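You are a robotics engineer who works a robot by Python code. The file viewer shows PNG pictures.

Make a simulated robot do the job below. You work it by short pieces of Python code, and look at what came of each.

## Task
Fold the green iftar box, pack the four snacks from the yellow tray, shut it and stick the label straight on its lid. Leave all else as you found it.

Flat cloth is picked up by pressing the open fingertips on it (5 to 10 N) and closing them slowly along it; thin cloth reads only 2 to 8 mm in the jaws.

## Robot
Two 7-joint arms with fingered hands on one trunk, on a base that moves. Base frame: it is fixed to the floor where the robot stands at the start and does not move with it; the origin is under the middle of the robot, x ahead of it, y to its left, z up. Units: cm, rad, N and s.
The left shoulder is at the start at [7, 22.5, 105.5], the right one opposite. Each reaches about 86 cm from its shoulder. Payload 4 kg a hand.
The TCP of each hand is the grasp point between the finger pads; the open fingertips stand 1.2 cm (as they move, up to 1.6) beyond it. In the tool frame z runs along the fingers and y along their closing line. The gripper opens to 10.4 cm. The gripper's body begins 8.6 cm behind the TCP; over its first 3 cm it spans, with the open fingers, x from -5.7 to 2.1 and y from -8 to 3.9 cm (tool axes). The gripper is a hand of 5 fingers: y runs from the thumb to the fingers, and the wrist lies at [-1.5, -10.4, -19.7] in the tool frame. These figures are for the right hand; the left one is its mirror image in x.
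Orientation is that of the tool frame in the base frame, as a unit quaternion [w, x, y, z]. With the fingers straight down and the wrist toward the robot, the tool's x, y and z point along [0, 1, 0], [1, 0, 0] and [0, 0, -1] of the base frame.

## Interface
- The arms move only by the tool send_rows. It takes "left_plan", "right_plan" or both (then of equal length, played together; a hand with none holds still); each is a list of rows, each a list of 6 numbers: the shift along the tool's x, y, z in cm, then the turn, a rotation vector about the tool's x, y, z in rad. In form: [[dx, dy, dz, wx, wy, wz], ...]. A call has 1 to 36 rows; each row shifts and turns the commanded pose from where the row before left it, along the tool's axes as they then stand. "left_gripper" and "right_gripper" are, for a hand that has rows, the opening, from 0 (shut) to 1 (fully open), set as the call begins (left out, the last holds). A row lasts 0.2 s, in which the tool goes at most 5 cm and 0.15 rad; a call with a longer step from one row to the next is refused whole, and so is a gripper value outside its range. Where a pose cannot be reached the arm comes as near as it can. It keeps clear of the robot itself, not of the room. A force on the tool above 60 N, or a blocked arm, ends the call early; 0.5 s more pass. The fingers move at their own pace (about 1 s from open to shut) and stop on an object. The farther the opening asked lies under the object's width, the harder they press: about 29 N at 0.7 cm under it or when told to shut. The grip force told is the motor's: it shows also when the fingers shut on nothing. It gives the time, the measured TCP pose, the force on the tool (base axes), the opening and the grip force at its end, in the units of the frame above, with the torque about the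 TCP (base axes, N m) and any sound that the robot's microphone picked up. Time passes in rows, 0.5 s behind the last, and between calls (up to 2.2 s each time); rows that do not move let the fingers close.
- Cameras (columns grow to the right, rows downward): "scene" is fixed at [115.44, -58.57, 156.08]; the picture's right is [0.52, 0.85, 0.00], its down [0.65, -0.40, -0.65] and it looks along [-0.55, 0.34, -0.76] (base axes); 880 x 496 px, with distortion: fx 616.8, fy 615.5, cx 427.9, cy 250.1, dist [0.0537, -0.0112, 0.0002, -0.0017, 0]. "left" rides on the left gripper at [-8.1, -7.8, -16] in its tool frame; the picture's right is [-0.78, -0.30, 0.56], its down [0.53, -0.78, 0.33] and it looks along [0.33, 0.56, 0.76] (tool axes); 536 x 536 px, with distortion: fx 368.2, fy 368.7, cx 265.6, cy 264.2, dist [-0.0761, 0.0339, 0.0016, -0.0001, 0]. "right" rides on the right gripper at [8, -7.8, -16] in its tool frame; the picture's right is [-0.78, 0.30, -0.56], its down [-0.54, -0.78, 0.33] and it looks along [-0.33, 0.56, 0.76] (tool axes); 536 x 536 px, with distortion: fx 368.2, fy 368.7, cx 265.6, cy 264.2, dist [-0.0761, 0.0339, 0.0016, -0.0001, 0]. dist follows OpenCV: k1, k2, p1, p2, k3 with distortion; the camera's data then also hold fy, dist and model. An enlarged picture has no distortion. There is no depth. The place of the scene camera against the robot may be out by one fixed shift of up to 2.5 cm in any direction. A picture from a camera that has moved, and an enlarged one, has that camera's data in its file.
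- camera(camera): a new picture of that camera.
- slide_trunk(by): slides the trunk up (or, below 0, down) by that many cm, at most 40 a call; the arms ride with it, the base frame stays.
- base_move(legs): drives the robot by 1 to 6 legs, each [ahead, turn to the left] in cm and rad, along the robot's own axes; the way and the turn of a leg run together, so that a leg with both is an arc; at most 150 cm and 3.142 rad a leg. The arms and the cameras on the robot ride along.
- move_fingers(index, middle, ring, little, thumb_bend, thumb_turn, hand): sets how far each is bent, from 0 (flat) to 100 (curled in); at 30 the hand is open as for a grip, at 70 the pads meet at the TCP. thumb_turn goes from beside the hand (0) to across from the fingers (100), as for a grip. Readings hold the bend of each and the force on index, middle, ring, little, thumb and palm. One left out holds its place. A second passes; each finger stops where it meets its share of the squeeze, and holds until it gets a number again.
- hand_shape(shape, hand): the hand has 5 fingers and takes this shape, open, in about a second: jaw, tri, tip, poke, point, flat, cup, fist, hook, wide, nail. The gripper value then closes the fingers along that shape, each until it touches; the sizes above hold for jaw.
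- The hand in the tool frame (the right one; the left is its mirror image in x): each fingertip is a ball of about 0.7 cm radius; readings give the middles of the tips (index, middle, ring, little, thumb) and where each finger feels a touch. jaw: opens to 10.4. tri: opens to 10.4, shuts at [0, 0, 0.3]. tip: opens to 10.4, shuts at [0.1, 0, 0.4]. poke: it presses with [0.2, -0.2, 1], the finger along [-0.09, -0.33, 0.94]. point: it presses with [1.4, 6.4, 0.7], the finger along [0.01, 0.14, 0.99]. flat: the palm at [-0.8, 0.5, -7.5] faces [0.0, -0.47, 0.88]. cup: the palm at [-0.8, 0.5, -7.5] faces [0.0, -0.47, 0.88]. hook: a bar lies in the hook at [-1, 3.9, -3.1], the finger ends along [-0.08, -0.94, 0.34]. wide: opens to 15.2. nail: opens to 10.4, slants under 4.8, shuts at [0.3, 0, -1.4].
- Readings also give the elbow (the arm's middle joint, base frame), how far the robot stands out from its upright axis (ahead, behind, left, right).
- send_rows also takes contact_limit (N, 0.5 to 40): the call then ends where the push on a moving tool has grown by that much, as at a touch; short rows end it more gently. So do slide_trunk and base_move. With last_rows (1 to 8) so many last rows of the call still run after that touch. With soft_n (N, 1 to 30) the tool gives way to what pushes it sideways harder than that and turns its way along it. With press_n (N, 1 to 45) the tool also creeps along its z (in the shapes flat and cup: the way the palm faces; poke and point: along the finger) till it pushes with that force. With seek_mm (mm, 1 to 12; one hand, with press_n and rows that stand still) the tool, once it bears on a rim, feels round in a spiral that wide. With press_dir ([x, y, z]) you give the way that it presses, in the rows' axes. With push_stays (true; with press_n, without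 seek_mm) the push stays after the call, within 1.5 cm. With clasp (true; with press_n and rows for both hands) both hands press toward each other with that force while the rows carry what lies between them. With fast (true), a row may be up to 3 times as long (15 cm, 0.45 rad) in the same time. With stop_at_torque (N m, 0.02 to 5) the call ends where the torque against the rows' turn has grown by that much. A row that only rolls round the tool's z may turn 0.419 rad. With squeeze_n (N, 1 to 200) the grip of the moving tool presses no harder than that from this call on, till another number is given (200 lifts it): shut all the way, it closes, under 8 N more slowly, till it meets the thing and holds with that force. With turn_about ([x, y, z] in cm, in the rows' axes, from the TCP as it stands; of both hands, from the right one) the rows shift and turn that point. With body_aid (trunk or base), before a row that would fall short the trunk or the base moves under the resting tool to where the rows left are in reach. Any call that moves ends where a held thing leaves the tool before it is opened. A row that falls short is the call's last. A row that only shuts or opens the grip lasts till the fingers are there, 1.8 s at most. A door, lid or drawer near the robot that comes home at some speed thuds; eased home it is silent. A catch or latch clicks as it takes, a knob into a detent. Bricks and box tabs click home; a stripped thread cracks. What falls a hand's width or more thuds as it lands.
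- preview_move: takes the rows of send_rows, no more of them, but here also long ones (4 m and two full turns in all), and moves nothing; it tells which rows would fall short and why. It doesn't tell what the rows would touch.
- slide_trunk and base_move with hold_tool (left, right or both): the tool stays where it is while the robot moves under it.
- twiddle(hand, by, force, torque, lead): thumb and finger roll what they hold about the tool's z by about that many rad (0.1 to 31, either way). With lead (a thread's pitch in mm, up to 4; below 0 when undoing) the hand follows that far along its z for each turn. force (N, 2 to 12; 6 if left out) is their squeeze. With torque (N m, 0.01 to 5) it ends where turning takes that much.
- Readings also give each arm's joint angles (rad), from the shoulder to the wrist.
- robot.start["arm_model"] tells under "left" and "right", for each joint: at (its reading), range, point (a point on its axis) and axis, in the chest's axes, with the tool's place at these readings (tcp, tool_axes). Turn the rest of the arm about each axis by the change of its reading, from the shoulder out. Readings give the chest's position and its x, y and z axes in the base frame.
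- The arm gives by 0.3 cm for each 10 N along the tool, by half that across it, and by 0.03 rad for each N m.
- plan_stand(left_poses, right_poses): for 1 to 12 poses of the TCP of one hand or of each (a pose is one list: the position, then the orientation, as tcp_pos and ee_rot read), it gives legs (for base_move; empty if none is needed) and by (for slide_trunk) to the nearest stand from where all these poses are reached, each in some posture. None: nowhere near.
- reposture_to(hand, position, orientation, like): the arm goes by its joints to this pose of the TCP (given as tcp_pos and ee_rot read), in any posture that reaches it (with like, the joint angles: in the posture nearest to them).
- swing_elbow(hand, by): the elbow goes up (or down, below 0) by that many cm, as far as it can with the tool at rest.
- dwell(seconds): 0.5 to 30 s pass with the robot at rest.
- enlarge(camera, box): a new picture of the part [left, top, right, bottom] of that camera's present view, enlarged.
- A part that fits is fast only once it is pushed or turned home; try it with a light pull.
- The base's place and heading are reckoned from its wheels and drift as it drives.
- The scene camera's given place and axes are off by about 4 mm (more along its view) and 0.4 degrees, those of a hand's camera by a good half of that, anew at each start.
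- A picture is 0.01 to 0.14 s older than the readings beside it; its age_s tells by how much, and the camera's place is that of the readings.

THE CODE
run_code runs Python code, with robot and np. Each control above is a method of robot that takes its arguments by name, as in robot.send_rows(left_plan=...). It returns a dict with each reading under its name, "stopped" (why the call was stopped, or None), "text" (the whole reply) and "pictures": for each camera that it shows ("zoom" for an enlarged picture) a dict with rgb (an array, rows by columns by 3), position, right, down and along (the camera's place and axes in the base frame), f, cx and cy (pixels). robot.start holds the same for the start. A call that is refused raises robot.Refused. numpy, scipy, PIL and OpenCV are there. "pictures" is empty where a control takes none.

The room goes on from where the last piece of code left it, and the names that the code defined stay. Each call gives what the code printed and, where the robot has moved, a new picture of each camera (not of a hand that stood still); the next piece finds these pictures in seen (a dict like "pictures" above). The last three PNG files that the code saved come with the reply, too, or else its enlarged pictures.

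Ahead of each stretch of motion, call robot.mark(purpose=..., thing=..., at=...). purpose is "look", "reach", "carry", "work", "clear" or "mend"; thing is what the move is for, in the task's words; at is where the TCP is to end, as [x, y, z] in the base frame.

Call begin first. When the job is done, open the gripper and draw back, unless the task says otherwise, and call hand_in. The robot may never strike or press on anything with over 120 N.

Request:
begin()

```text
The code runs in /workdir/runs/start0.
t: 0.0
left_tcp_pos: [60.88, -5.33, 108.17]
left_ee_rot: [0.0, 0.707, 0.707, 0.0]
left_force: [-0.4, 0.3, 1.1]
left_ft_torque: [-0.03, 0.01, -0.03]
left_gripper_width: 10.35
left_finger_force: 0.1
left_shape: jaw
left_bend: [30.0, 30.0, 30.0, 30.0, 30.0, 97.0]
left_finger forces: [0.0, 0.1, 0.1, 0.0, 0.0, 0.0]
left_fingertips: [[-0.62, 5.83, 0.35], [1.17, 5.92, 0.39], [2.78, 6.04, 0.01], [4.33, 5.68, -1.91], [-0.05, -5.93, 0.23]]
left_joint angles: [1.566, -0.155, -0.705, 1.175, 0.501, -1.965, 0.782]
left_elbow: [39.38, 15.95, 106.91]
right_tcp_pos: [37.91, -47.91, 97.24]
right_ee_rot: [-0.001, 0.708, 0.707, 0.001]
right_force: [-0.4, -0.2, 0.0]
right_ft_torque: [0.0, -0.02, 0.0]
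right_gripper_width: 10.36
right_finger_force: 0.0
right_shape: jaw
right_bend: [30.0, 30.0, 30.0, 30.0, 30.0, 97.0]
right_finger forces: [0.1, 0.1, 0.1, 0.0, 0.2, 0.0]
right_fingertips: [[0.53, 5.81, 0.29], [-1.11, 5.86, 0.42], [-2.83, 5.92, 0.01], [-4.31, 5.72, -1.86], [0.04, -5.92, 0.2]]
right_joint angles: [0.754, 2.152, -0.707, 2.089, 1.911, -0.84, 0.14]
right_elbow: [-3.46, -50.66, 118.92]
trunk travel left (down, up): [-55.0, 39.0]
robot x, y, heading: [0.02, -0.07, -0.006]
stands out: [68.5, 27.0, 30.8, 57.9]
chest position: [-0.01, -0.07, 105.49]
chest axes: [[1.0, 0.0, -0.0001], [0.0, 1.0, 0.0002], [0.0001, -0.0002, 1.0]]
at 0 s; pictures: scene, right, left
```

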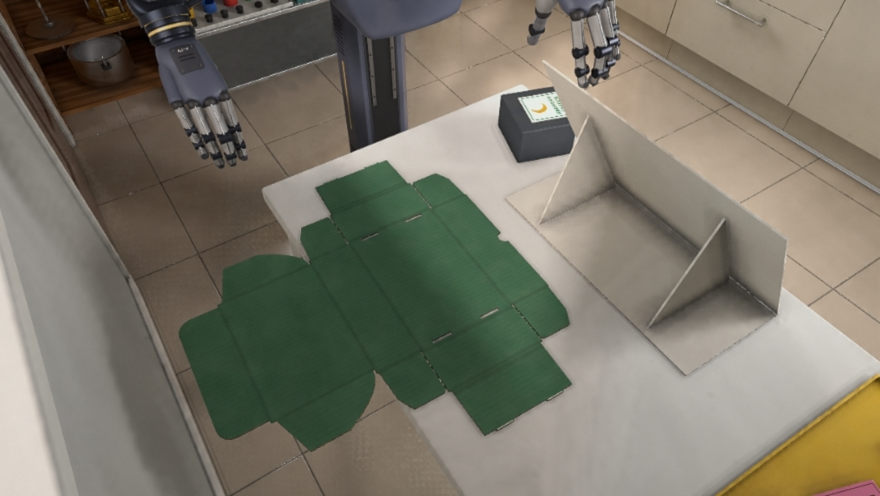

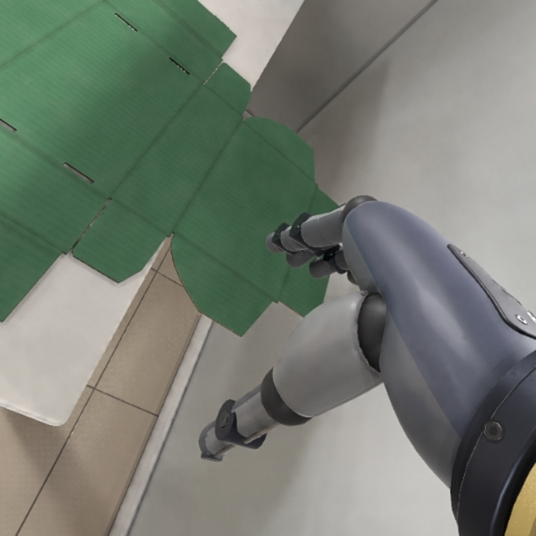

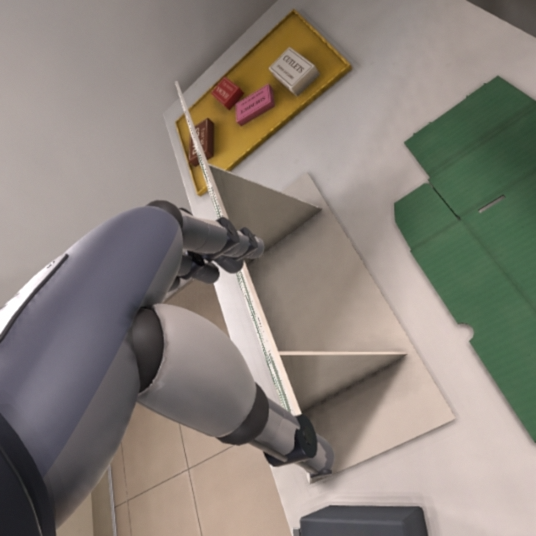

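```python
import numpy as np, cv2, json
from PIL import Image
print(robot.start.keys())
for k,v in robot.start['pictures'].items():
    print(k, {a:(b if a!='rgb' else b.shape) for a,b in v.items()})
print(robot.start['arm_model'])
z=robot.enlarge(camera='scene', box=[160,130,600,470])
p=z['pictures']['zoom']
print({a:(b if a!='rgb' else b.shape) for a,b in p.items()})
Image.fromarray(p['rgb']).save('z1.png')
```

```text
dict_keys(['stopped', 'text', 't', 'left_tcp_pos', 'left_ee_rot', 'left_force', 'left_ft_torque', 'left_gripper_width', 'left_finger_force', 'left_shape', 'left_bend', 'left_finger forces', 'left_fingertips', 'left_joint angles', 'left_elbow', 'right_tcp_pos', 'right_ee_rot', 'right_force', 'right_ft_torque', 'right_gripper_width', 'right_finger_force', 'right_shape', 'right_bend', 'right_finger forces', 'right_fingertips', 'right_joint angles', 'right_elbow', 'trunk travel left (down, up)', 'robot x, y, heading', 'stands out', 'chest position', 'chest axes', 'pictures', 'arm_model'])
scene {'position': array([115.44, -58.57, 156.08]), 'right': array([0.5191, 0.8547, 0.    ]), 'down': array([ 0.6513, -0.3956, -0.6475]), 'along': array([-0.5534,  0.3361, -0.7621]), 'f': 616.8, 'cx': 427.9, 'cy': 250.1, 'fy': 615.5, 'dist': array([ 0.0537, -0.0112,  0.0002, -0.0017,  0.    ]), 'model': 'radial', 'age_s': 0.11, 'rgb': (496, 880, 3)}
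right {'position': array([ 30.05, -39.98, 113.15]), 'right': array([ 0.2971, -0.7766,  0.5554]), 'down': array([-0.7761, -0.5353, -0.3334]), 'along': array([ 0.5563, -0.332 , -0.7618]), 'f': 368.2, 'cx': 265.6, 'cy': 264.2, 'fy': 368.7, 'dist': array([-0.0761,  0.0339,  0.0016, -0.0001,  0.    ]), 'model': 'radial', 'age_s': 0.109, 'rgb': (536, 536, 3)}
left {'position': array([ 53.03, -13.37, 124.39]), 'right': array([-0.2956, -0.7752, -0.5583]), 'down': array([-0.7774,  0.5349, -0.3312]), 'along': array([ 0.5553,  0.3361, -0.7607]), 'f': 368.2, 'cx': 265.6, 'cy': 264.2, 'fy': 368.7, 'dist': array([-0.0761,  0.0339,  0.0016, -0.0001,  0.    ]), 'model': 'radial', 'age_s': 0.108, 'rgb': (536, 536, 3)}
{'left': {'at': [1.56469, -0.15499, -0.70459, 1.17513, 0.50108, -1.96507, 0.78121], 'range': [[-1.15192, 2.96706], [-0.40143, 2.56563], [-2.56563, 2.56563], [0.03491, 2.51327], [-2.86234, 2.86234], [-2.00713, 2.00713], [-3.00197, 3.00197]], 'point': [[6.99, 15.52, 0.0], [6.99, 22.52, 0.0], [16.77, 21.0, -0.05], [39.4, 16.15, 1.34], [44.2, 9.91, 7.7], [50.37, -3.79, 22.48], [53.68, -3.78, 18.09]], 'axis': [[0.0, -1.0, 0.0002], [0.0059, 0.0002, 1.0], [-0.988, 0.1543, 0.0058], [-0.1214, -0.7529, -0.6469], [-0.2927, 0.6498, -0.7014], [-0.562, -0.7104, -0.4236], [-0.6017, -0.0002, 0.7987]], 'slides': [False, False, False, False, False, False, False], 'tcp': [60.81, -5.28, 2.76], 'tool_axes': [[-0.0005, 1.0, -0.0002], [1.0, 0.0005, -0.0001], [-0.0001, -0.0002, -1.0]]}, 'right': {'at': [0.75398, 2.15164, -0.70668, 2.08864, 1.91166, -0.83985, 0.1391], 'range': [[-1.15192, 2.96706], [-0.40143, 2.56563], [-2.56563, 2.56563], [0.03491, 2.51327], [-2.86234, 2.86234], [-2.00713, 2.00713], [-3.00197, 3.00197]], 'point': [[6.99, -15.48, 0.01], [6.99, -22.48, 0.01], [3.27, -30.75, 3.97], [-3.56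, -50.77, 13.47], [6.53, -51.55, 13.4], [27.41, -49.35, 11.52], [30.72, -49.34, 7.12]], 'axis': [[0.0, -1.0, 0.0002], [-0.7288, -0.0002, -0.6847], [-0.3757, -0.8359, 0.4001], [0.0379, 0.4175, 0.9079], [0.9905, 0.1042, -0.0893], [0.1116, -0.9903, 0.0825], [0.6018, 0.0013, -0.7987]], 'slides': [False, False, False, False, False, False, False], 'tcp': [37.85, -47.82, -8.21], 'tool_axes': [[-0.0009, 1.0, 0.0009], [1.0, 0.0009, -0.0001], [-0.0001, 0.0009, -1.0]]}}
{'position': array([115.44, -58.57, 156.08]), 'right': array([0.5191, 0.8547, 0.    ]), 'down': array([ 0.6513, -0.3956, -0.6475]), 'along': array([-0.5534,  0.3361, -0.7621]), 'f': 905.5, 'cx': 508.3, 'cy': 176.1, 'age_s': 0.11, 'rgb': (497, 880, 3)}
at 0 s; pictures: z1.png
```

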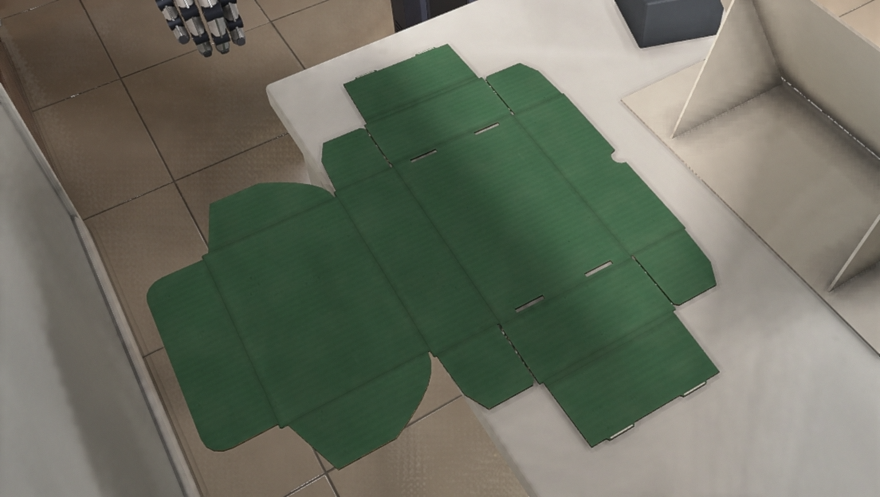

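```python
Z={}
def zoom(cam, box, name):
    z=robot.enlarge(camera=cam, box=box)
    p=z['pictures']['zoom']; Z[name]=p
    Image.fromarray(p['rgb']).save(name+'.png')
    print(name, p['rgb'].shape, p['f'],p['cx'],p['cy'])
    return p
zoom('scene',[290,150,510,280],'s_a')
zoom('scene',[370,300,600,450],'s_b')
zoom('scene',[170,240,400,460],'s_c')
```

```text
s_a (497, 880, 3) 2358.9 545.7 382.9
s_b (497, 880, 3) 2054.5 250.4 -166.1
s_c (497, 880, 3) 1399.9 760.7 22.9
at 0 s; pictures: s_a.png, s_b.png, s_c.png
```

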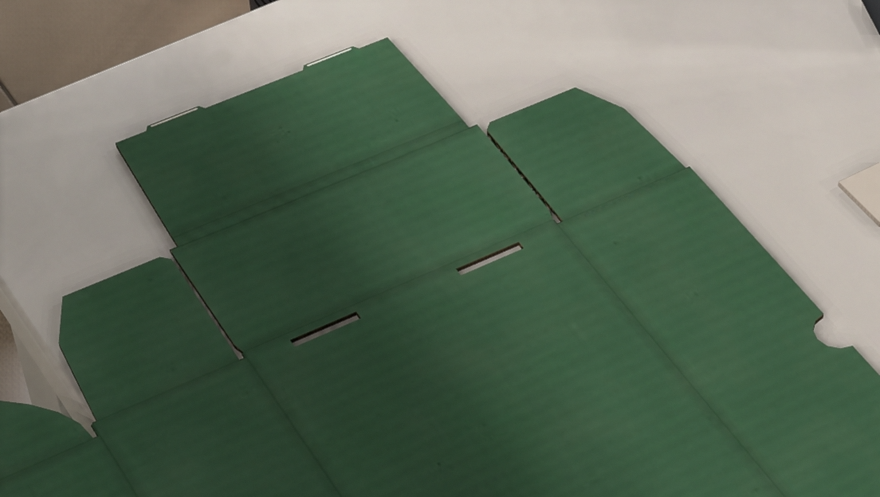

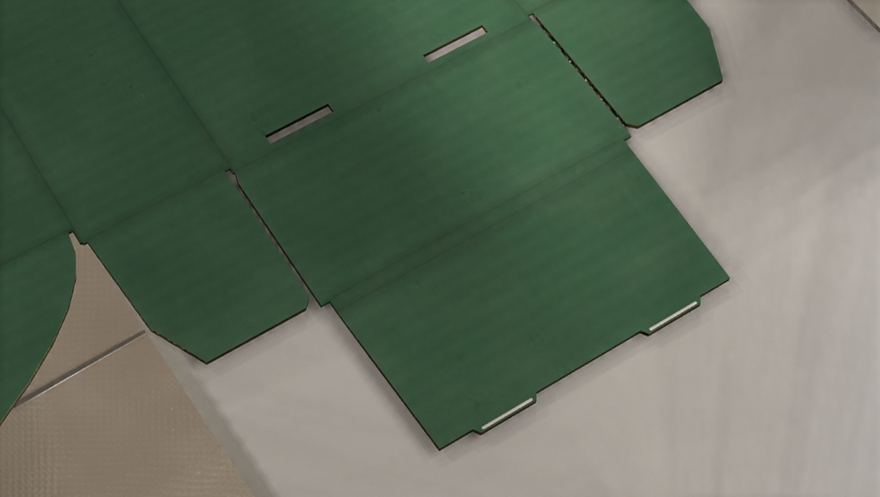

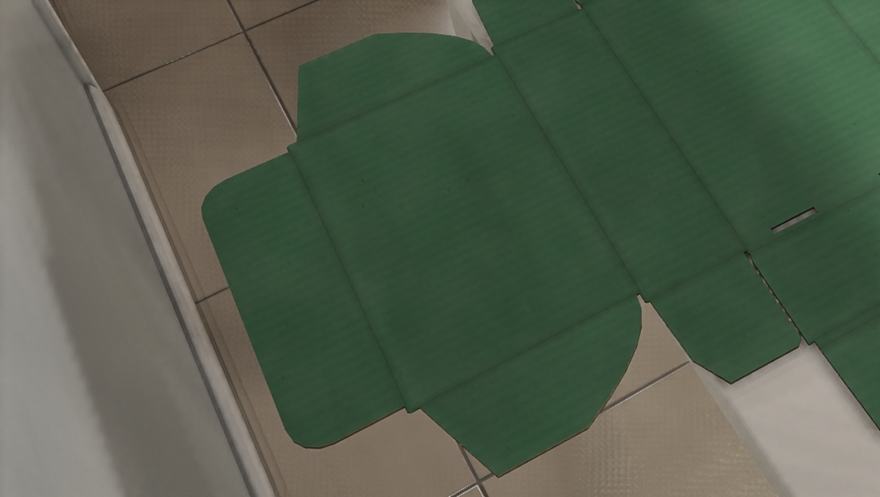

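```python
zoom('right',[0,0,340,340],'r_a')
zoom('left',[300,40,536,460],'l_a')
zoom('scene',[480,70,600,180],'s_d')
```

```text
r_a (536, 536, 3) 555.5 419.4 418.1
l_a (536, 536, 3) 450.7 187.2 287.4
s_d (497, 880, 3) 2795.8 -66.8 814.5
at 0 s; pictures: r_a.png, l_a.png, s_d.png
```

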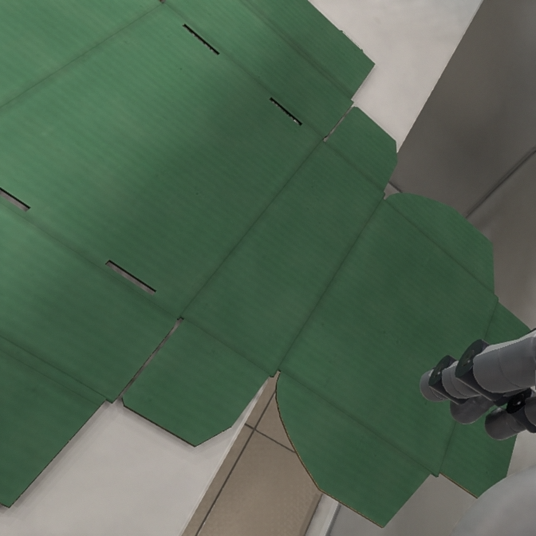

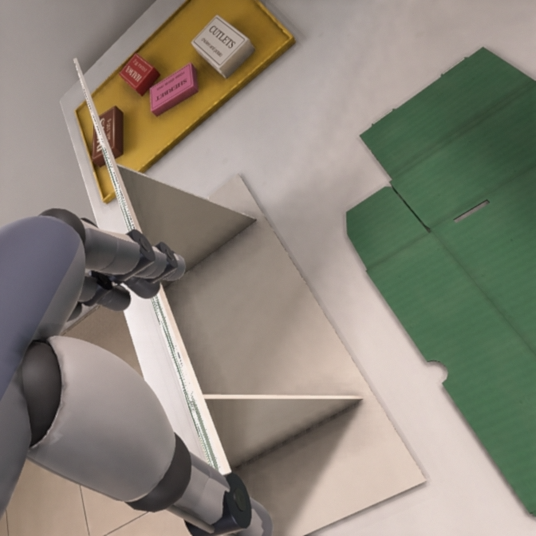

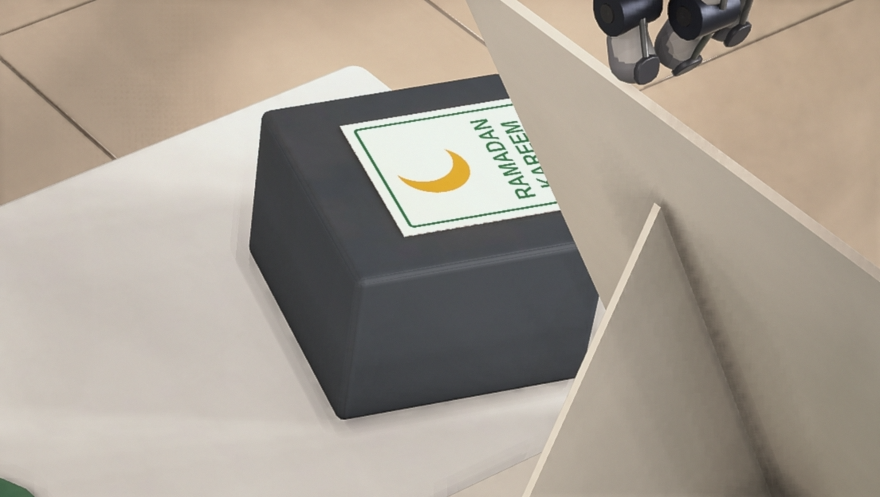

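```python
zoom('left',[160,0,370,210],'l_b')
zoom('scene',[480,50,880,400],'s_e')
zoom('scene',[680,350,880,496],'s_f')
```

```text
l_b (536, 536, 3) 896.1 269.3 668.0
s_e (497, 880, 3) 878.6 246.0 284.0
s_f (497, 880, 3) 2116.2 -647.1 -335.7
at 0 s; pictures: l_b.png, s_e.png, s_f.png
```

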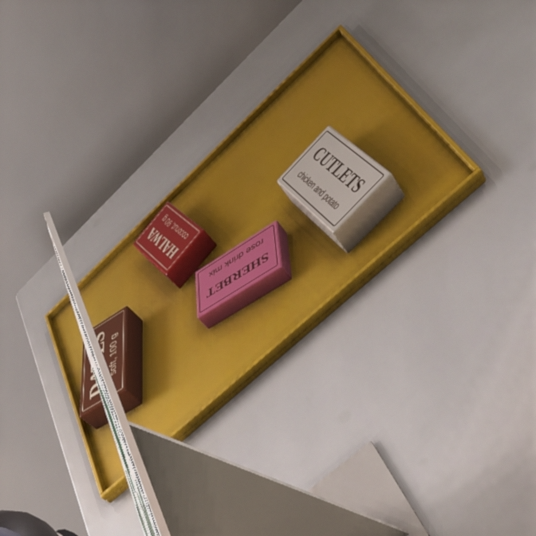

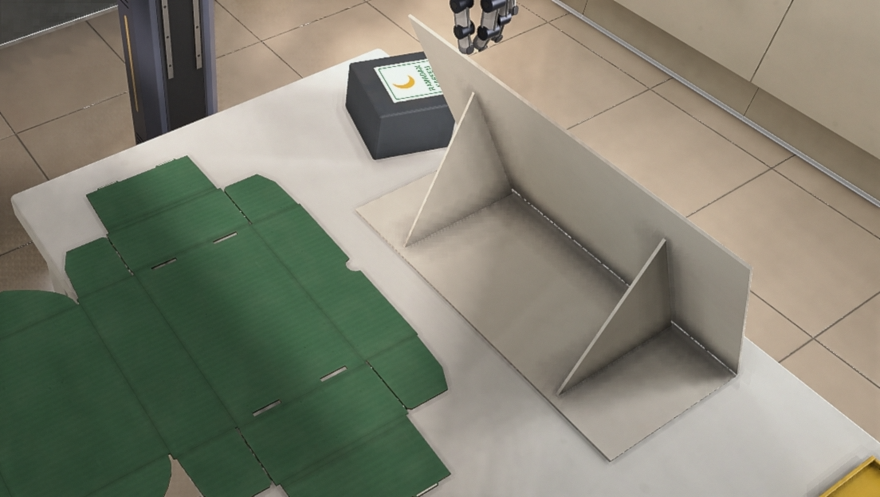

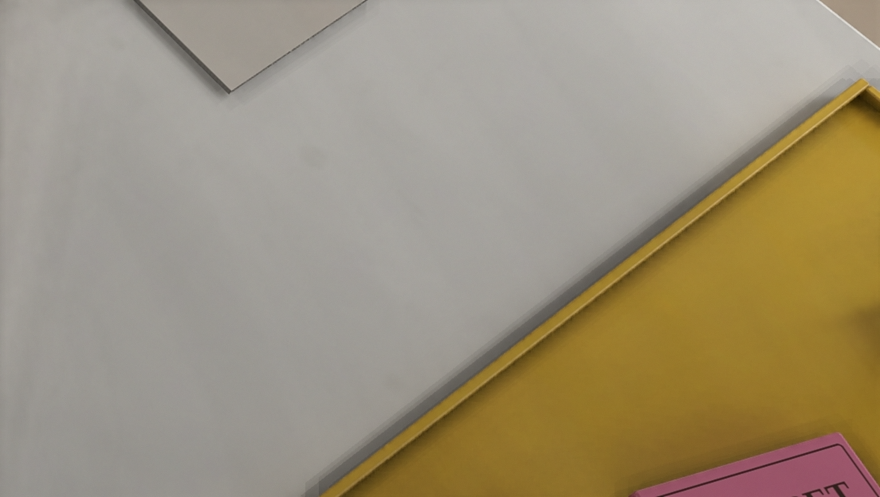

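```python
from scipy.spatial.transform import Rotation as Rot
from scipy.optimize import least_squares
def ray(p,u,v):
    if 'dist' in p and p.get('dist') is not None:
        K=np.array([[p['f'],0,p['cx']],[0,p.get('fy',p['f']),p['cy']],[0,0,1.]])
        x,y=cv2.undistortPoints(np.array([[[u,v]]],float),K,np.array(p['dist'],float))[0,0]
    else:
        x=(u-p['cx'])/p['f']; y=(v-p['cy'])/p['f']
    d=np.array(p['right'])*x+np.array(p['down'])*y+np.array(p['along'])
    return np.array(p['position'],float), d/np.linalg.norm(d)
def proj(p,X):
    X=np.atleast_2d(np.array(X,float))-np.array(p['position'])
    c=np.stack([X@np.array(p['right']),X@np.array(p['down']),X@np.array(p['along'])],1)
    x=c[:,0]/c[:,2]; y=c[:,1]/c[:,2]
    if 'dist' in p and p.get('dist') is not None:
        k1,k2,p1,p2,k3=p['dist']; r2=x*x+y*y; s=1+k1*r2+k2*r2*r2+k3*r2**3
        x,y=x*s+2*p1*x*y+p2*(r2+2*x*x), y*s+p1*(r2+2*y*y)+2*p2*x*y
    return np.stack([p['f']*x+p['cx'],p.get('fy',p['f'])*y+p['cy']],1)
def onz(p,u,v,z):
    o,d=ray(p,u,v); return o+d*(z-o[2])/d[2]
def tri(*obs):
    A=np.zeros((3,3));b=np.zeros(3);R=[]
    for p,u,v in obs:
        o,d=ray(p,u,v); M=np.eye(3)-np.outer(d,d); A+=M; b+=M@o; R.append((o,M))
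    X=np.linalg.solve(A,b)
    return X.round(2), [round(float(np.linalg.norm(M@(X-o))),2) for o,M in R]
np.set_printoptions(suppress=True,precision=2,linewidth=160)
S0=robot.start['pictures']
sa,sb,sc,ra,la=[Z[k] for k in ['s_a','s_b','s_c','r_a','l_a']]
print('near slotA', tri((sa,292,342),(ra,156,291)), tri((sa,358,316),(ra,107,263)))
print('far slotA', tri((sb,267,138),(ra,301,124)), tri((sb,332,108),(ra,271,99)))
print('far slotB', tri((sb,425,58),(ra,218,53),(la,489,201)), tri((sb,486,30),(ra,185,25),(la,454,220)))
print('far inner corner back', tri((sb,440,449),(ra,375,64),(la,484,47)))
print('far inner corner front', tri((sb,729,279),(la,360,135)))
print('near back ear corner', tri((sa,63,296),(ra,196,446)))
print('near inner corner back', tri((sa,116,144),(ra,9,507)))
print('lid flap', tri((sc,300,66),(ra,384,527)), tri((sc,288,147),(ra,437,476)))
print('L-R', tri((ra,218,53),(la,489,201)), tri((ra,185,25),(la,454,220)),tri((ra,375,64),(la,484,47)))
zoom('right',[40,0,260,150],'r_b')
zoom('right',[0,140,200,340],'r_c')
zoom('left',[380,60,536,260],'l_c')
```

```text
near slotA (array([ 51.67, -33.51,  78.85]), [0.73, 0.73]) (array([ 51.63, -30.24,  78.53]), [0.75, 0.75])
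far slotA (array([ 74.62, -33.59,  78.67]), [0.66, 0.66]) (array([ 74.79, -30.4 ,  78.58]), [0.76, 0.76])
far slotB (array([ 74.73, -25.4 ,  78.71]), [0.74, 0.59, 0.18]) (array([ 74.94, -22.19,  78.61]), [0.8, 0.7, 0.13])
far inner corner back (array([ 90.24, -35.28,  78.66]), [0.7, 0.59, 0.16])
far inner corner front (array([ 90.39, -20.54,  78.98]), [0.38, 0.38])
near back ear corner (array([ 43.82, -40.88,  78.87]), [0.71, 0.71])
near inner corner back (array([ 36.16, -34.85,  78.73]), [0.75, 0.75])
lid flap (array([ 45.52, -54.85,  78.78]), [0.56, 0.56]) (array([ 51.68, -57.82,  78.53]), [0.47, 0.47])
L-R (array([ 74.95, -25.77,  78.21]), [0.11, 0.11]) (array([ 75.31, -22.54,  77.91]), [0.16, 0.16]) (array([ 90.79, -35.76,  78.04]), [0.0, 0.0])
r_b (536, 536, 3) 856.9 549.1 663.0
r_c (536, 536, 3) 939.5 703.8 333.5
l_c (536, 536, 3) 942.2 -193.2 547.0
at 0 s; pictures: r_b.png, r_c.png, l_c.png
```

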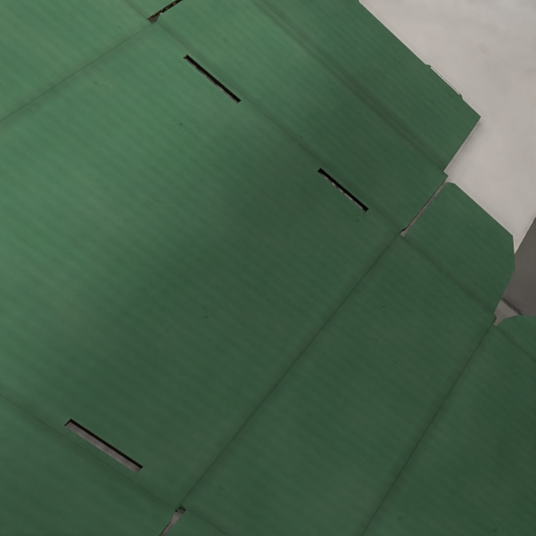

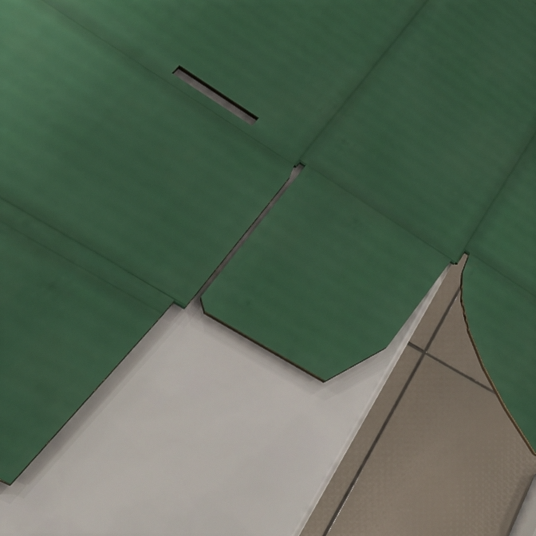

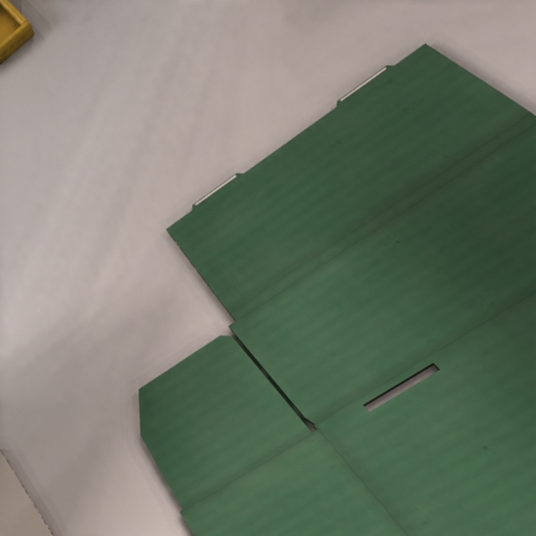

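```python
rb,rc,lc=Z['r_b'],Z['r_c'],Z['l_c']
# correspondences (top surface corners)
C=[
 [(sb,440,449),(rb,481,117),(lc,426,44)],
 [(sb,729,279),(lc,167,230)],
 [(sb,425,57),(rb,240,101),(lc,437,366)],
 [(sb,485,29),(rb,185,57),(lc,365,409)],
 [(sb,267,137),(rb,367,209)],
 [(sb,331,107),(rb,319,171)],
 [(sb,230,171),(rb,402,234)],
 [(sb,531,16),(rb,152,20),(lc,313,429)],
 [(sb,630,137),(lc,230,326)],
 [(sb,722,81),(lc,140,390)],
 [(sa,292,342),(rc,256,120),(rb,141,468)],
 [(sa,358,315),(rc,176,69),(rb,68,422)],
 [(sa,241,358),(rc,300,165),(rb,181,510)],
 [(sa,63,296),(rc,325,380)],
 [(sa,116,144),(rc,9,484)],
 [(sa,171,251),(rc,185,307)],
 [(sc,300,66),(ra,384,526)],
 [(sc,288,147),(ra,437,475)],
 [(sc,499,477),(ra,493,240)],
]
def cam_of(p):
    pos=np.array(p['position'])
    for k in S0:
        if np.allclose(pos,S0[k]['position'],atol=0.2): return k
def adj(p,x):
    q=dict(p); R=Rot.from_rotvec(x[3:]).as_matrix()
    q['position']=np.array(p['position'])+x[:3]
    for k in ['right','down','along']: q[k]=R@np.array(p[k])
    return q
idx={'scene':0,'right':1,'left':2}
def res(x):
    cams=x[:18].reshape(3,6); pts=x[18:-1].reshape(-1,2); z=x[-1]; r=[]
    for c,P in zip(C,pts):
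        for p,u,v in c:
            q=adj(p,cams[idx[cam_of(p)]])
            X=np.array([P[0],P[1],z])
            e=(proj(q,X)[0]-[u,v])/2.0
            r+=list(e)
    r+=list(cams[0,:3]/1.5)+list(cams[0,3:]/0.006)
    for i in (1,2): r+=list(cams[i,:3]/0.2)+list(cams[i,3:]/0.0035)
    return np.array(r)
x0=np.concatenate([np.zeros(18),np.concatenate([onz(c[-1][0],c[-1][1],c[-1][2],78.1)[:2] for c in C]),[78.1]])
sol=least_squares(res,x0)
print(sol.x[:18].reshape(3,6).round(4).tolist(), sol.x[-1]); print(sol.x[18:-1].reshape(-1,2)); print(np.abs(sol.fun).max())
J=sol.jac; cov=np.linalg.inv(J.T@J); print('sd z',np.sqrt(cov[-1,-1]), np.sqrt(np.diag(cov))[18:22])
SADJ=sol.x[:6].copy()
def S(p): return adj(p,SADJ)
ZB=sol.x[-1]
def topdown(p,z,xr,yr,s=10):
    xs=np.arange(xr[1],xr[0],-1/s); ys=np.arange(yr[1],yr[0],-1/s)
    XX,YY=np.meshgrid(xs,ys,indexing='ij')
    uv=proj(p,np.stack([XX.ravel(),YY.ravel(),np.full(XX.size,z)],1)).reshape(*XX.shape,2).astype(np.float32)
    return cv2.remap(np.ascontiguousarray(p['rgb']),uv[...,0],uv[...,1],cv2.INTER_CUBIC)
def grid(im,xr,yr,s,step=5):
    im=im.copy()
    for x in np.arange(np.ceil(xr[0]/step)*step,xr[1],step):
        r=int(round((xr[1]-x)*s)); ov=im.copy(); cv2.line(ov,(0,r),(im.shape[1],r),(255,255,0),1); im=cv2.addWeighted(ov,0.3,im,0.7,0); cv2.putText(im,f'{x:g}',(2,r-2),0,0.4,(255,0,0),1)
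    for y in np.arange(np.ceil(yr[0]/step)*step,yr[1],step):
        c=int(round((yr[1]-y)*s)); ov=im.copy(); cv2.line(ov,(c,0),(c,im.shape[0]),(255,255,0),1); im=cv2.addWeighted(ov,0.3,im,0.7,0); cv2.putText(im,f'{y:g}',(c+2,12),0,0.4,(255,0,0),1)
    return im
im=topdown(S(Z.setdefault('s_all',p if False else robot.enlarge(camera='scene', box=[160,130,600,470])['pictures']['zoom'])),ZB,(28,98),(-72,-6),14)
Image.fromarray(grid(im,(28,98),(-72,-6),14)).save('top.png')
im=topdown(S(S0['scene']),ZB-0.2,(20,130),(-75,35),8)
Image.fromarray(grid(im,(20,130),(-75,35),8,10)).save('top2.png')
```

```text
[[0.7948, -0.9306, -0.1648, -0.0026, 0.0023, 0.0043], [-0.1172, 0.1131, 0.1176, -0.0007, 0.0016, 0.0014], [0.1031, -0.0966, -0.1147, 0.0005, 0.0004, -0.001]] 78.0690623835749
[[ 90.69 -35.69]
 [ 90.77 -21.02]
 [ 74.96 -25.72]
 [ 75.01 -22.43]
 [ 74.85 -34.02]
 [ 74.93 -30.81]
 [ 75.42 -36.31]
 [ 75.53 -20.18]
 [ 83.07 -20.29]
 [ 82.86 -14.9 ]
 [ 51.68 -33.95]
 [ 51.66 -30.71]
 [ 51.11 -36.22]
 [ 43.83 -41.46]
 [ 35.97 -35.38]
 [ 43.66 -36.13]
 [ 45.73 -55.71]
 [ 52.07 -58.69]
 [ 80.86 -55.95]]
1.4261879089680178
sd z 0.4116655368494747 [0.47 0.22 0.48 0.22]
at 0 s; pictures: top.png, top2.png
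```

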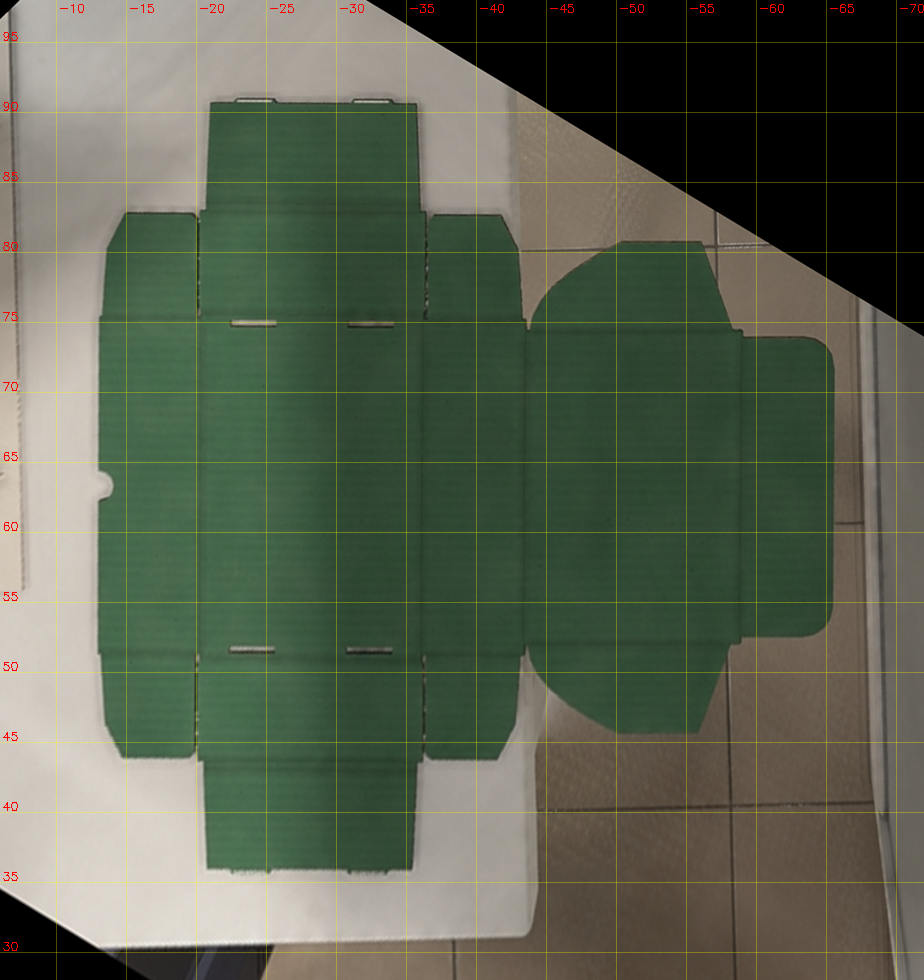

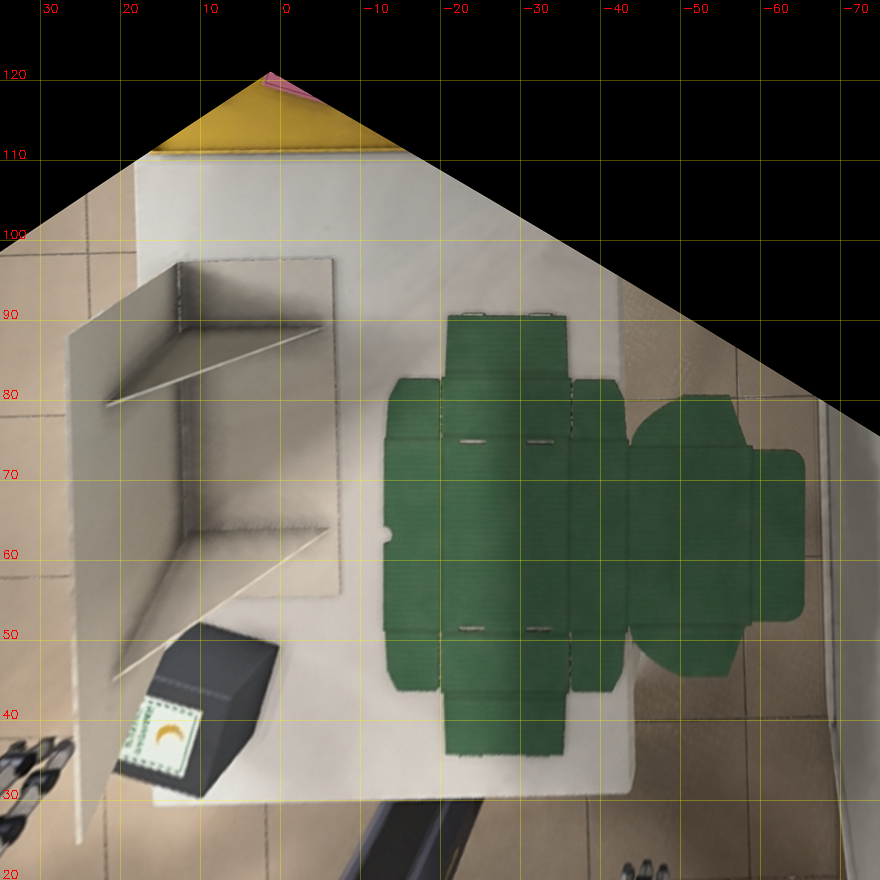

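```python
s0=S(S0['scene'])
for nm,uv in dict(wall1=(135,283),wall2=(222,494),wall3=(72,143),cab1=(630,35),cab2=(878,190),shelf=(60,117),shelf2=(335,55)).items():
    print(nm,onz(s0,*uv,0))
se=S(Z['s_e']); lb=Z['l_b']; sd=S(Z['s_d'])
print('sign top far',tri((se,751,268),(lb,46,213)))
print('sign base far front',tri((se,609,460),(la,240,175)),'near',tri((se,356,209),(la,425,483)))
print('gusset',tri((se,560,392),(la,255,219)),tri((se,665,240),(la,120,166)),tri((se,407,245),(la,362,399)),tri((se,473,93),(la,204,397)))
for nm,uv in dict(a=(342,27),b=(484,174),c=(108,497),d=(48,317)).items(): print('tray',nm,onz(lb,*uv,79.5))
for uv in [(300,2),(17,297),(88,530)]: print('table',onz(lb,*uv,77.9))
zoom('scene',[120,0,290,175],'h_r')
zoom('scene',[510,0,640,100],'h_l')
zoom('right',[180,170,420,480],'h_r2')
```

```text
wall1 [-33.68 -77.25   0.  ]
wall2 [ 43.7  -75.48   0.  ]
wall3 [-114.21  -80.03    0.  ]
cab1 [-61.68 156.59   0.  ]
cab2 [ 60.6  158.51   0.  ]
shelf [-133.14  -80.73    0.  ]
shelf2 [-118.49   32.28    0.  ]
sign top far (array([ 97.59,  -2.3 , 104.48]), [0.22, 0.22])
sign base far front (array([97.63, -6.43, 77.93]), [0.06, 0.06]) near (array([55.47, -7.11, 77.52]), [0.04, 0.04])
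gusset (array([89.37, -5.36, 78.5 ]), [0.02, 0.02]) (array([89.13,  0.41, 98.2 ]), [0.08, 0.08]) (array([64.  , -5.87, 77.96]), [0.17, 0.17]) (array([63.79, -0.15, 98.22]), [0.05, 0.05])
tray a [138.81 -22.    79.5 ]
tray b [110.6  -22.48  79.5 ]
tray c [109.94  14.72  79.5 ]
tray d [137.95  15.58  79.5 ]
table [150.85 -21.04  77.9 ]
table [148.76  19.81  77.9 ]
table [110.28  18.62  77.9 ]
h_r (497, 880, 3) 1766.5 1068.9 709.7
h_l (497, 880, 3) 3091.0 -292.5 1245.2
h_r2 (536, 536, 3) 621.3 207.6 161.7
at 0 s; pictures: h_r.png, h_l.png, h_r2.png
```

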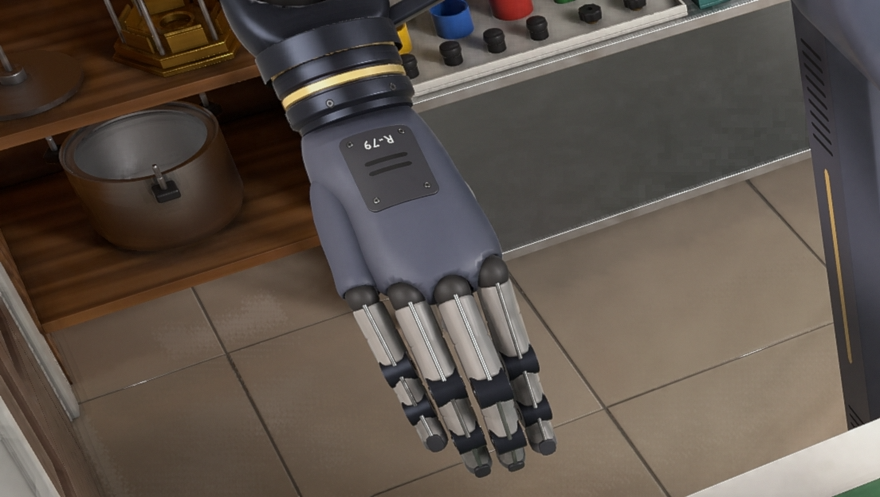

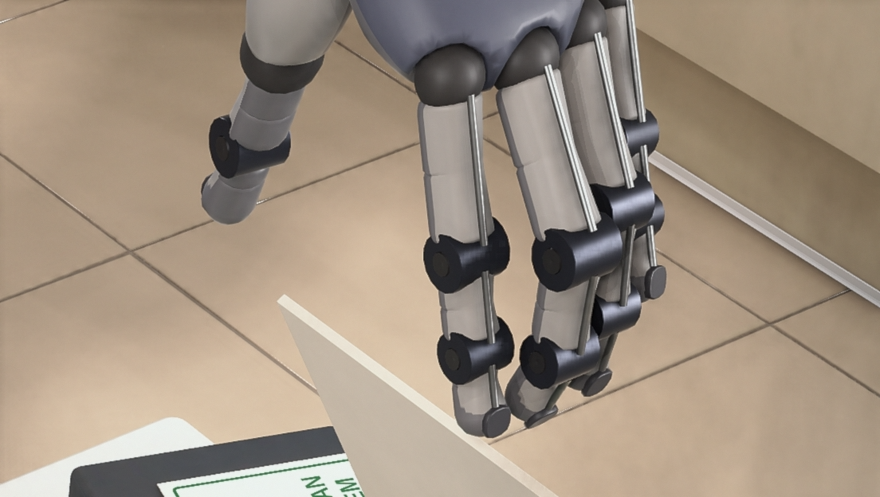

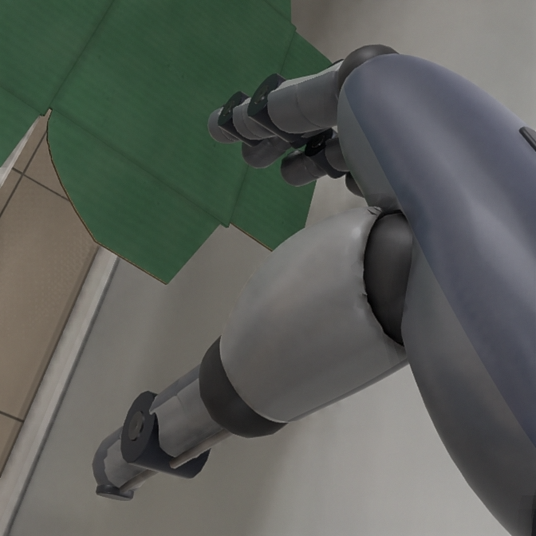

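```python
def q2R(q): return Rot.from_quat([q[1],q[2],q[3],q[0]]).as_matrix()
def R2q(R):
    x,y,z,w=Rot.from_matrix(R).as_quat(); return [float(w),float(x),float(y),float(z)]
st=robot.start
def cam_in_tool(p,hand,st):
    R=q2R(st[hand+'_ee_rot']); t=np.array(st[hand+'_tcp_pos']); q=dict(p)
    M=np.diag([-1,1,1.]) if hand=='left' else np.eye(3)
    q['position']=M@R.T@(np.array(p['position'])-t)
    for k in ['right','down','along']: q[k]=M@R.T@np.array(p[k])
    return q
hl=cam_in_tool(S(Z['h_l']),'left',st); hr=cam_in_tool(S(Z['h_r']),'right',st); h2=cam_in_tool(Z['h_r2'],'right',st)
tips=np.array(st['right_fingertips'])
print('tips proj hl',proj(hl,tips)); print('hr',proj(hr,tips)); print('h2',proj(h2,tips))
J=dict(iM=[(hl,450,72),(hr,494,272),(h2,365,70)],iP=[(hl,467,255),(hr,522,368),(h2,268,105)],iD=[(hl,476,355),(hr,535,410),(h2,237,118)],iT=[(hl,480,405),(hr,540,440),(h2,222,125)],
 mM=[(hl,528,55),(hr,455,290)],mP=[(hl,573,256),(hr,491,390)],mD=[(hl,560,360),(hr,507,440)],mT=[(hl,532,400),(hr,512,455)],
 rM=[(hl,580,20),(hr,405,297)],rP=[(hl,620,200),(hr,449,388)],rD=[(hl,605,315),(hr,468,443)],
 lP=[(hl,630,130),(hr,398,373)],lD=[(hl,635,210),(hr,417,410)],
 tM=[(hl,282,60),(h2,240,385)],tI=[(hl,250,148),(h2,165,435)],tT=[(hl,230,195),(h2,120,470)])
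for k,v in J.items(): print(k,tri(*v))
hl2=cam_in_tool(s0,'left',st)
o,d=ray(h2,405,275); print('thumb base ray',[ (o+d*s).round(1) for s in (8,9,10,11,12)])
```

```text
tips proj hl [[484.09 403.71]
 [531.89 390.13]
 [585.78 358.67]
 [638.28 277.16]
 [229.7  191.18]]
hr [[538.79 436.43]
 [508.55 450.21]
 [473.67 456.64]
 [432.85 435.86]
 [454.51 315.62]]
h2 [[230.27 127.2 ]
 [262.26 152.05]
 [303.54 171.88]
 [367.25 181.53]
 [120.03 476.24]]
iM (array([ 1.28,  2.97, -7.73]), [0.22, 0.1, 0.19])
iP (array([ 0.98,  4.53, -3.24]), [0.31, 0.19, 0.22])
iD (array([ 0.84,  5.34, -0.95]), [0.11, 0.03, 0.14])
iT (array([0.64, 5.81, 0.45]), [0.12, 0.13, 0.15])
mM (array([-0.86,  3.53, -7.91]), [0.15, 0.15])
mP (array([-1.08,  6.24, -3.75]), [0.05, 0.05])
mD (array([-1.14,  6.57, -0.84]), [0.05, 0.05])
mT (array([-1.05,  6.01,  0.65]), [0.02, 0.02])
rM (array([-3.07,  2.94, -7.97]), [0.13, 0.13])
rP (array([-2.88,  5.81, -4.44]), [0.15, 0.15])
rD (array([-2.93,  6.19, -1.28]), [0.13, 0.13])
lP (array([-4.68,  4.02, -4.93]), [0.19, 0.19])
lD (array([-4.54,  4.94, -3.19]), [0.15, 0.15])
tM (array([ 0.53, -4.03, -4.79]), [0.03, 0.03])
tI (array([ 0.28, -4.97, -1.72]), [0.06, 0.06])
tT (array([ 0.1 , -5.79,  0.23]), [0.02, 0.02])
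thumb base ray [array([  2.9,  -4. , -11. ]), array([  2.2,  -3.6, -10.4]), array([ 1.6, -3.1, -9.8]), array([ 1. , -2.6, -9.2]), array([ 0.3, -2.1, -8.6])]
at 0 s; pictures: none, as the robot has not moved
```

```python
tiles=[]
for (u,v) in [(185,115),(205,180),(230,250),(255,315),(280,375),(300,440)]:
    tiles.append(robot.enlarge(camera='left',box=[u-45,v-45,u+45,v+45])['pictures']['zoom'])
Image.fromarray(np.vstack([np.hstack([t['rgb'] for t in tiles[:3]]),np.hstack([t['rgb'] for t in tiles[3:]])])).save('tiles.png')
```

```text
at 0 s; pictures: tiles.png
```

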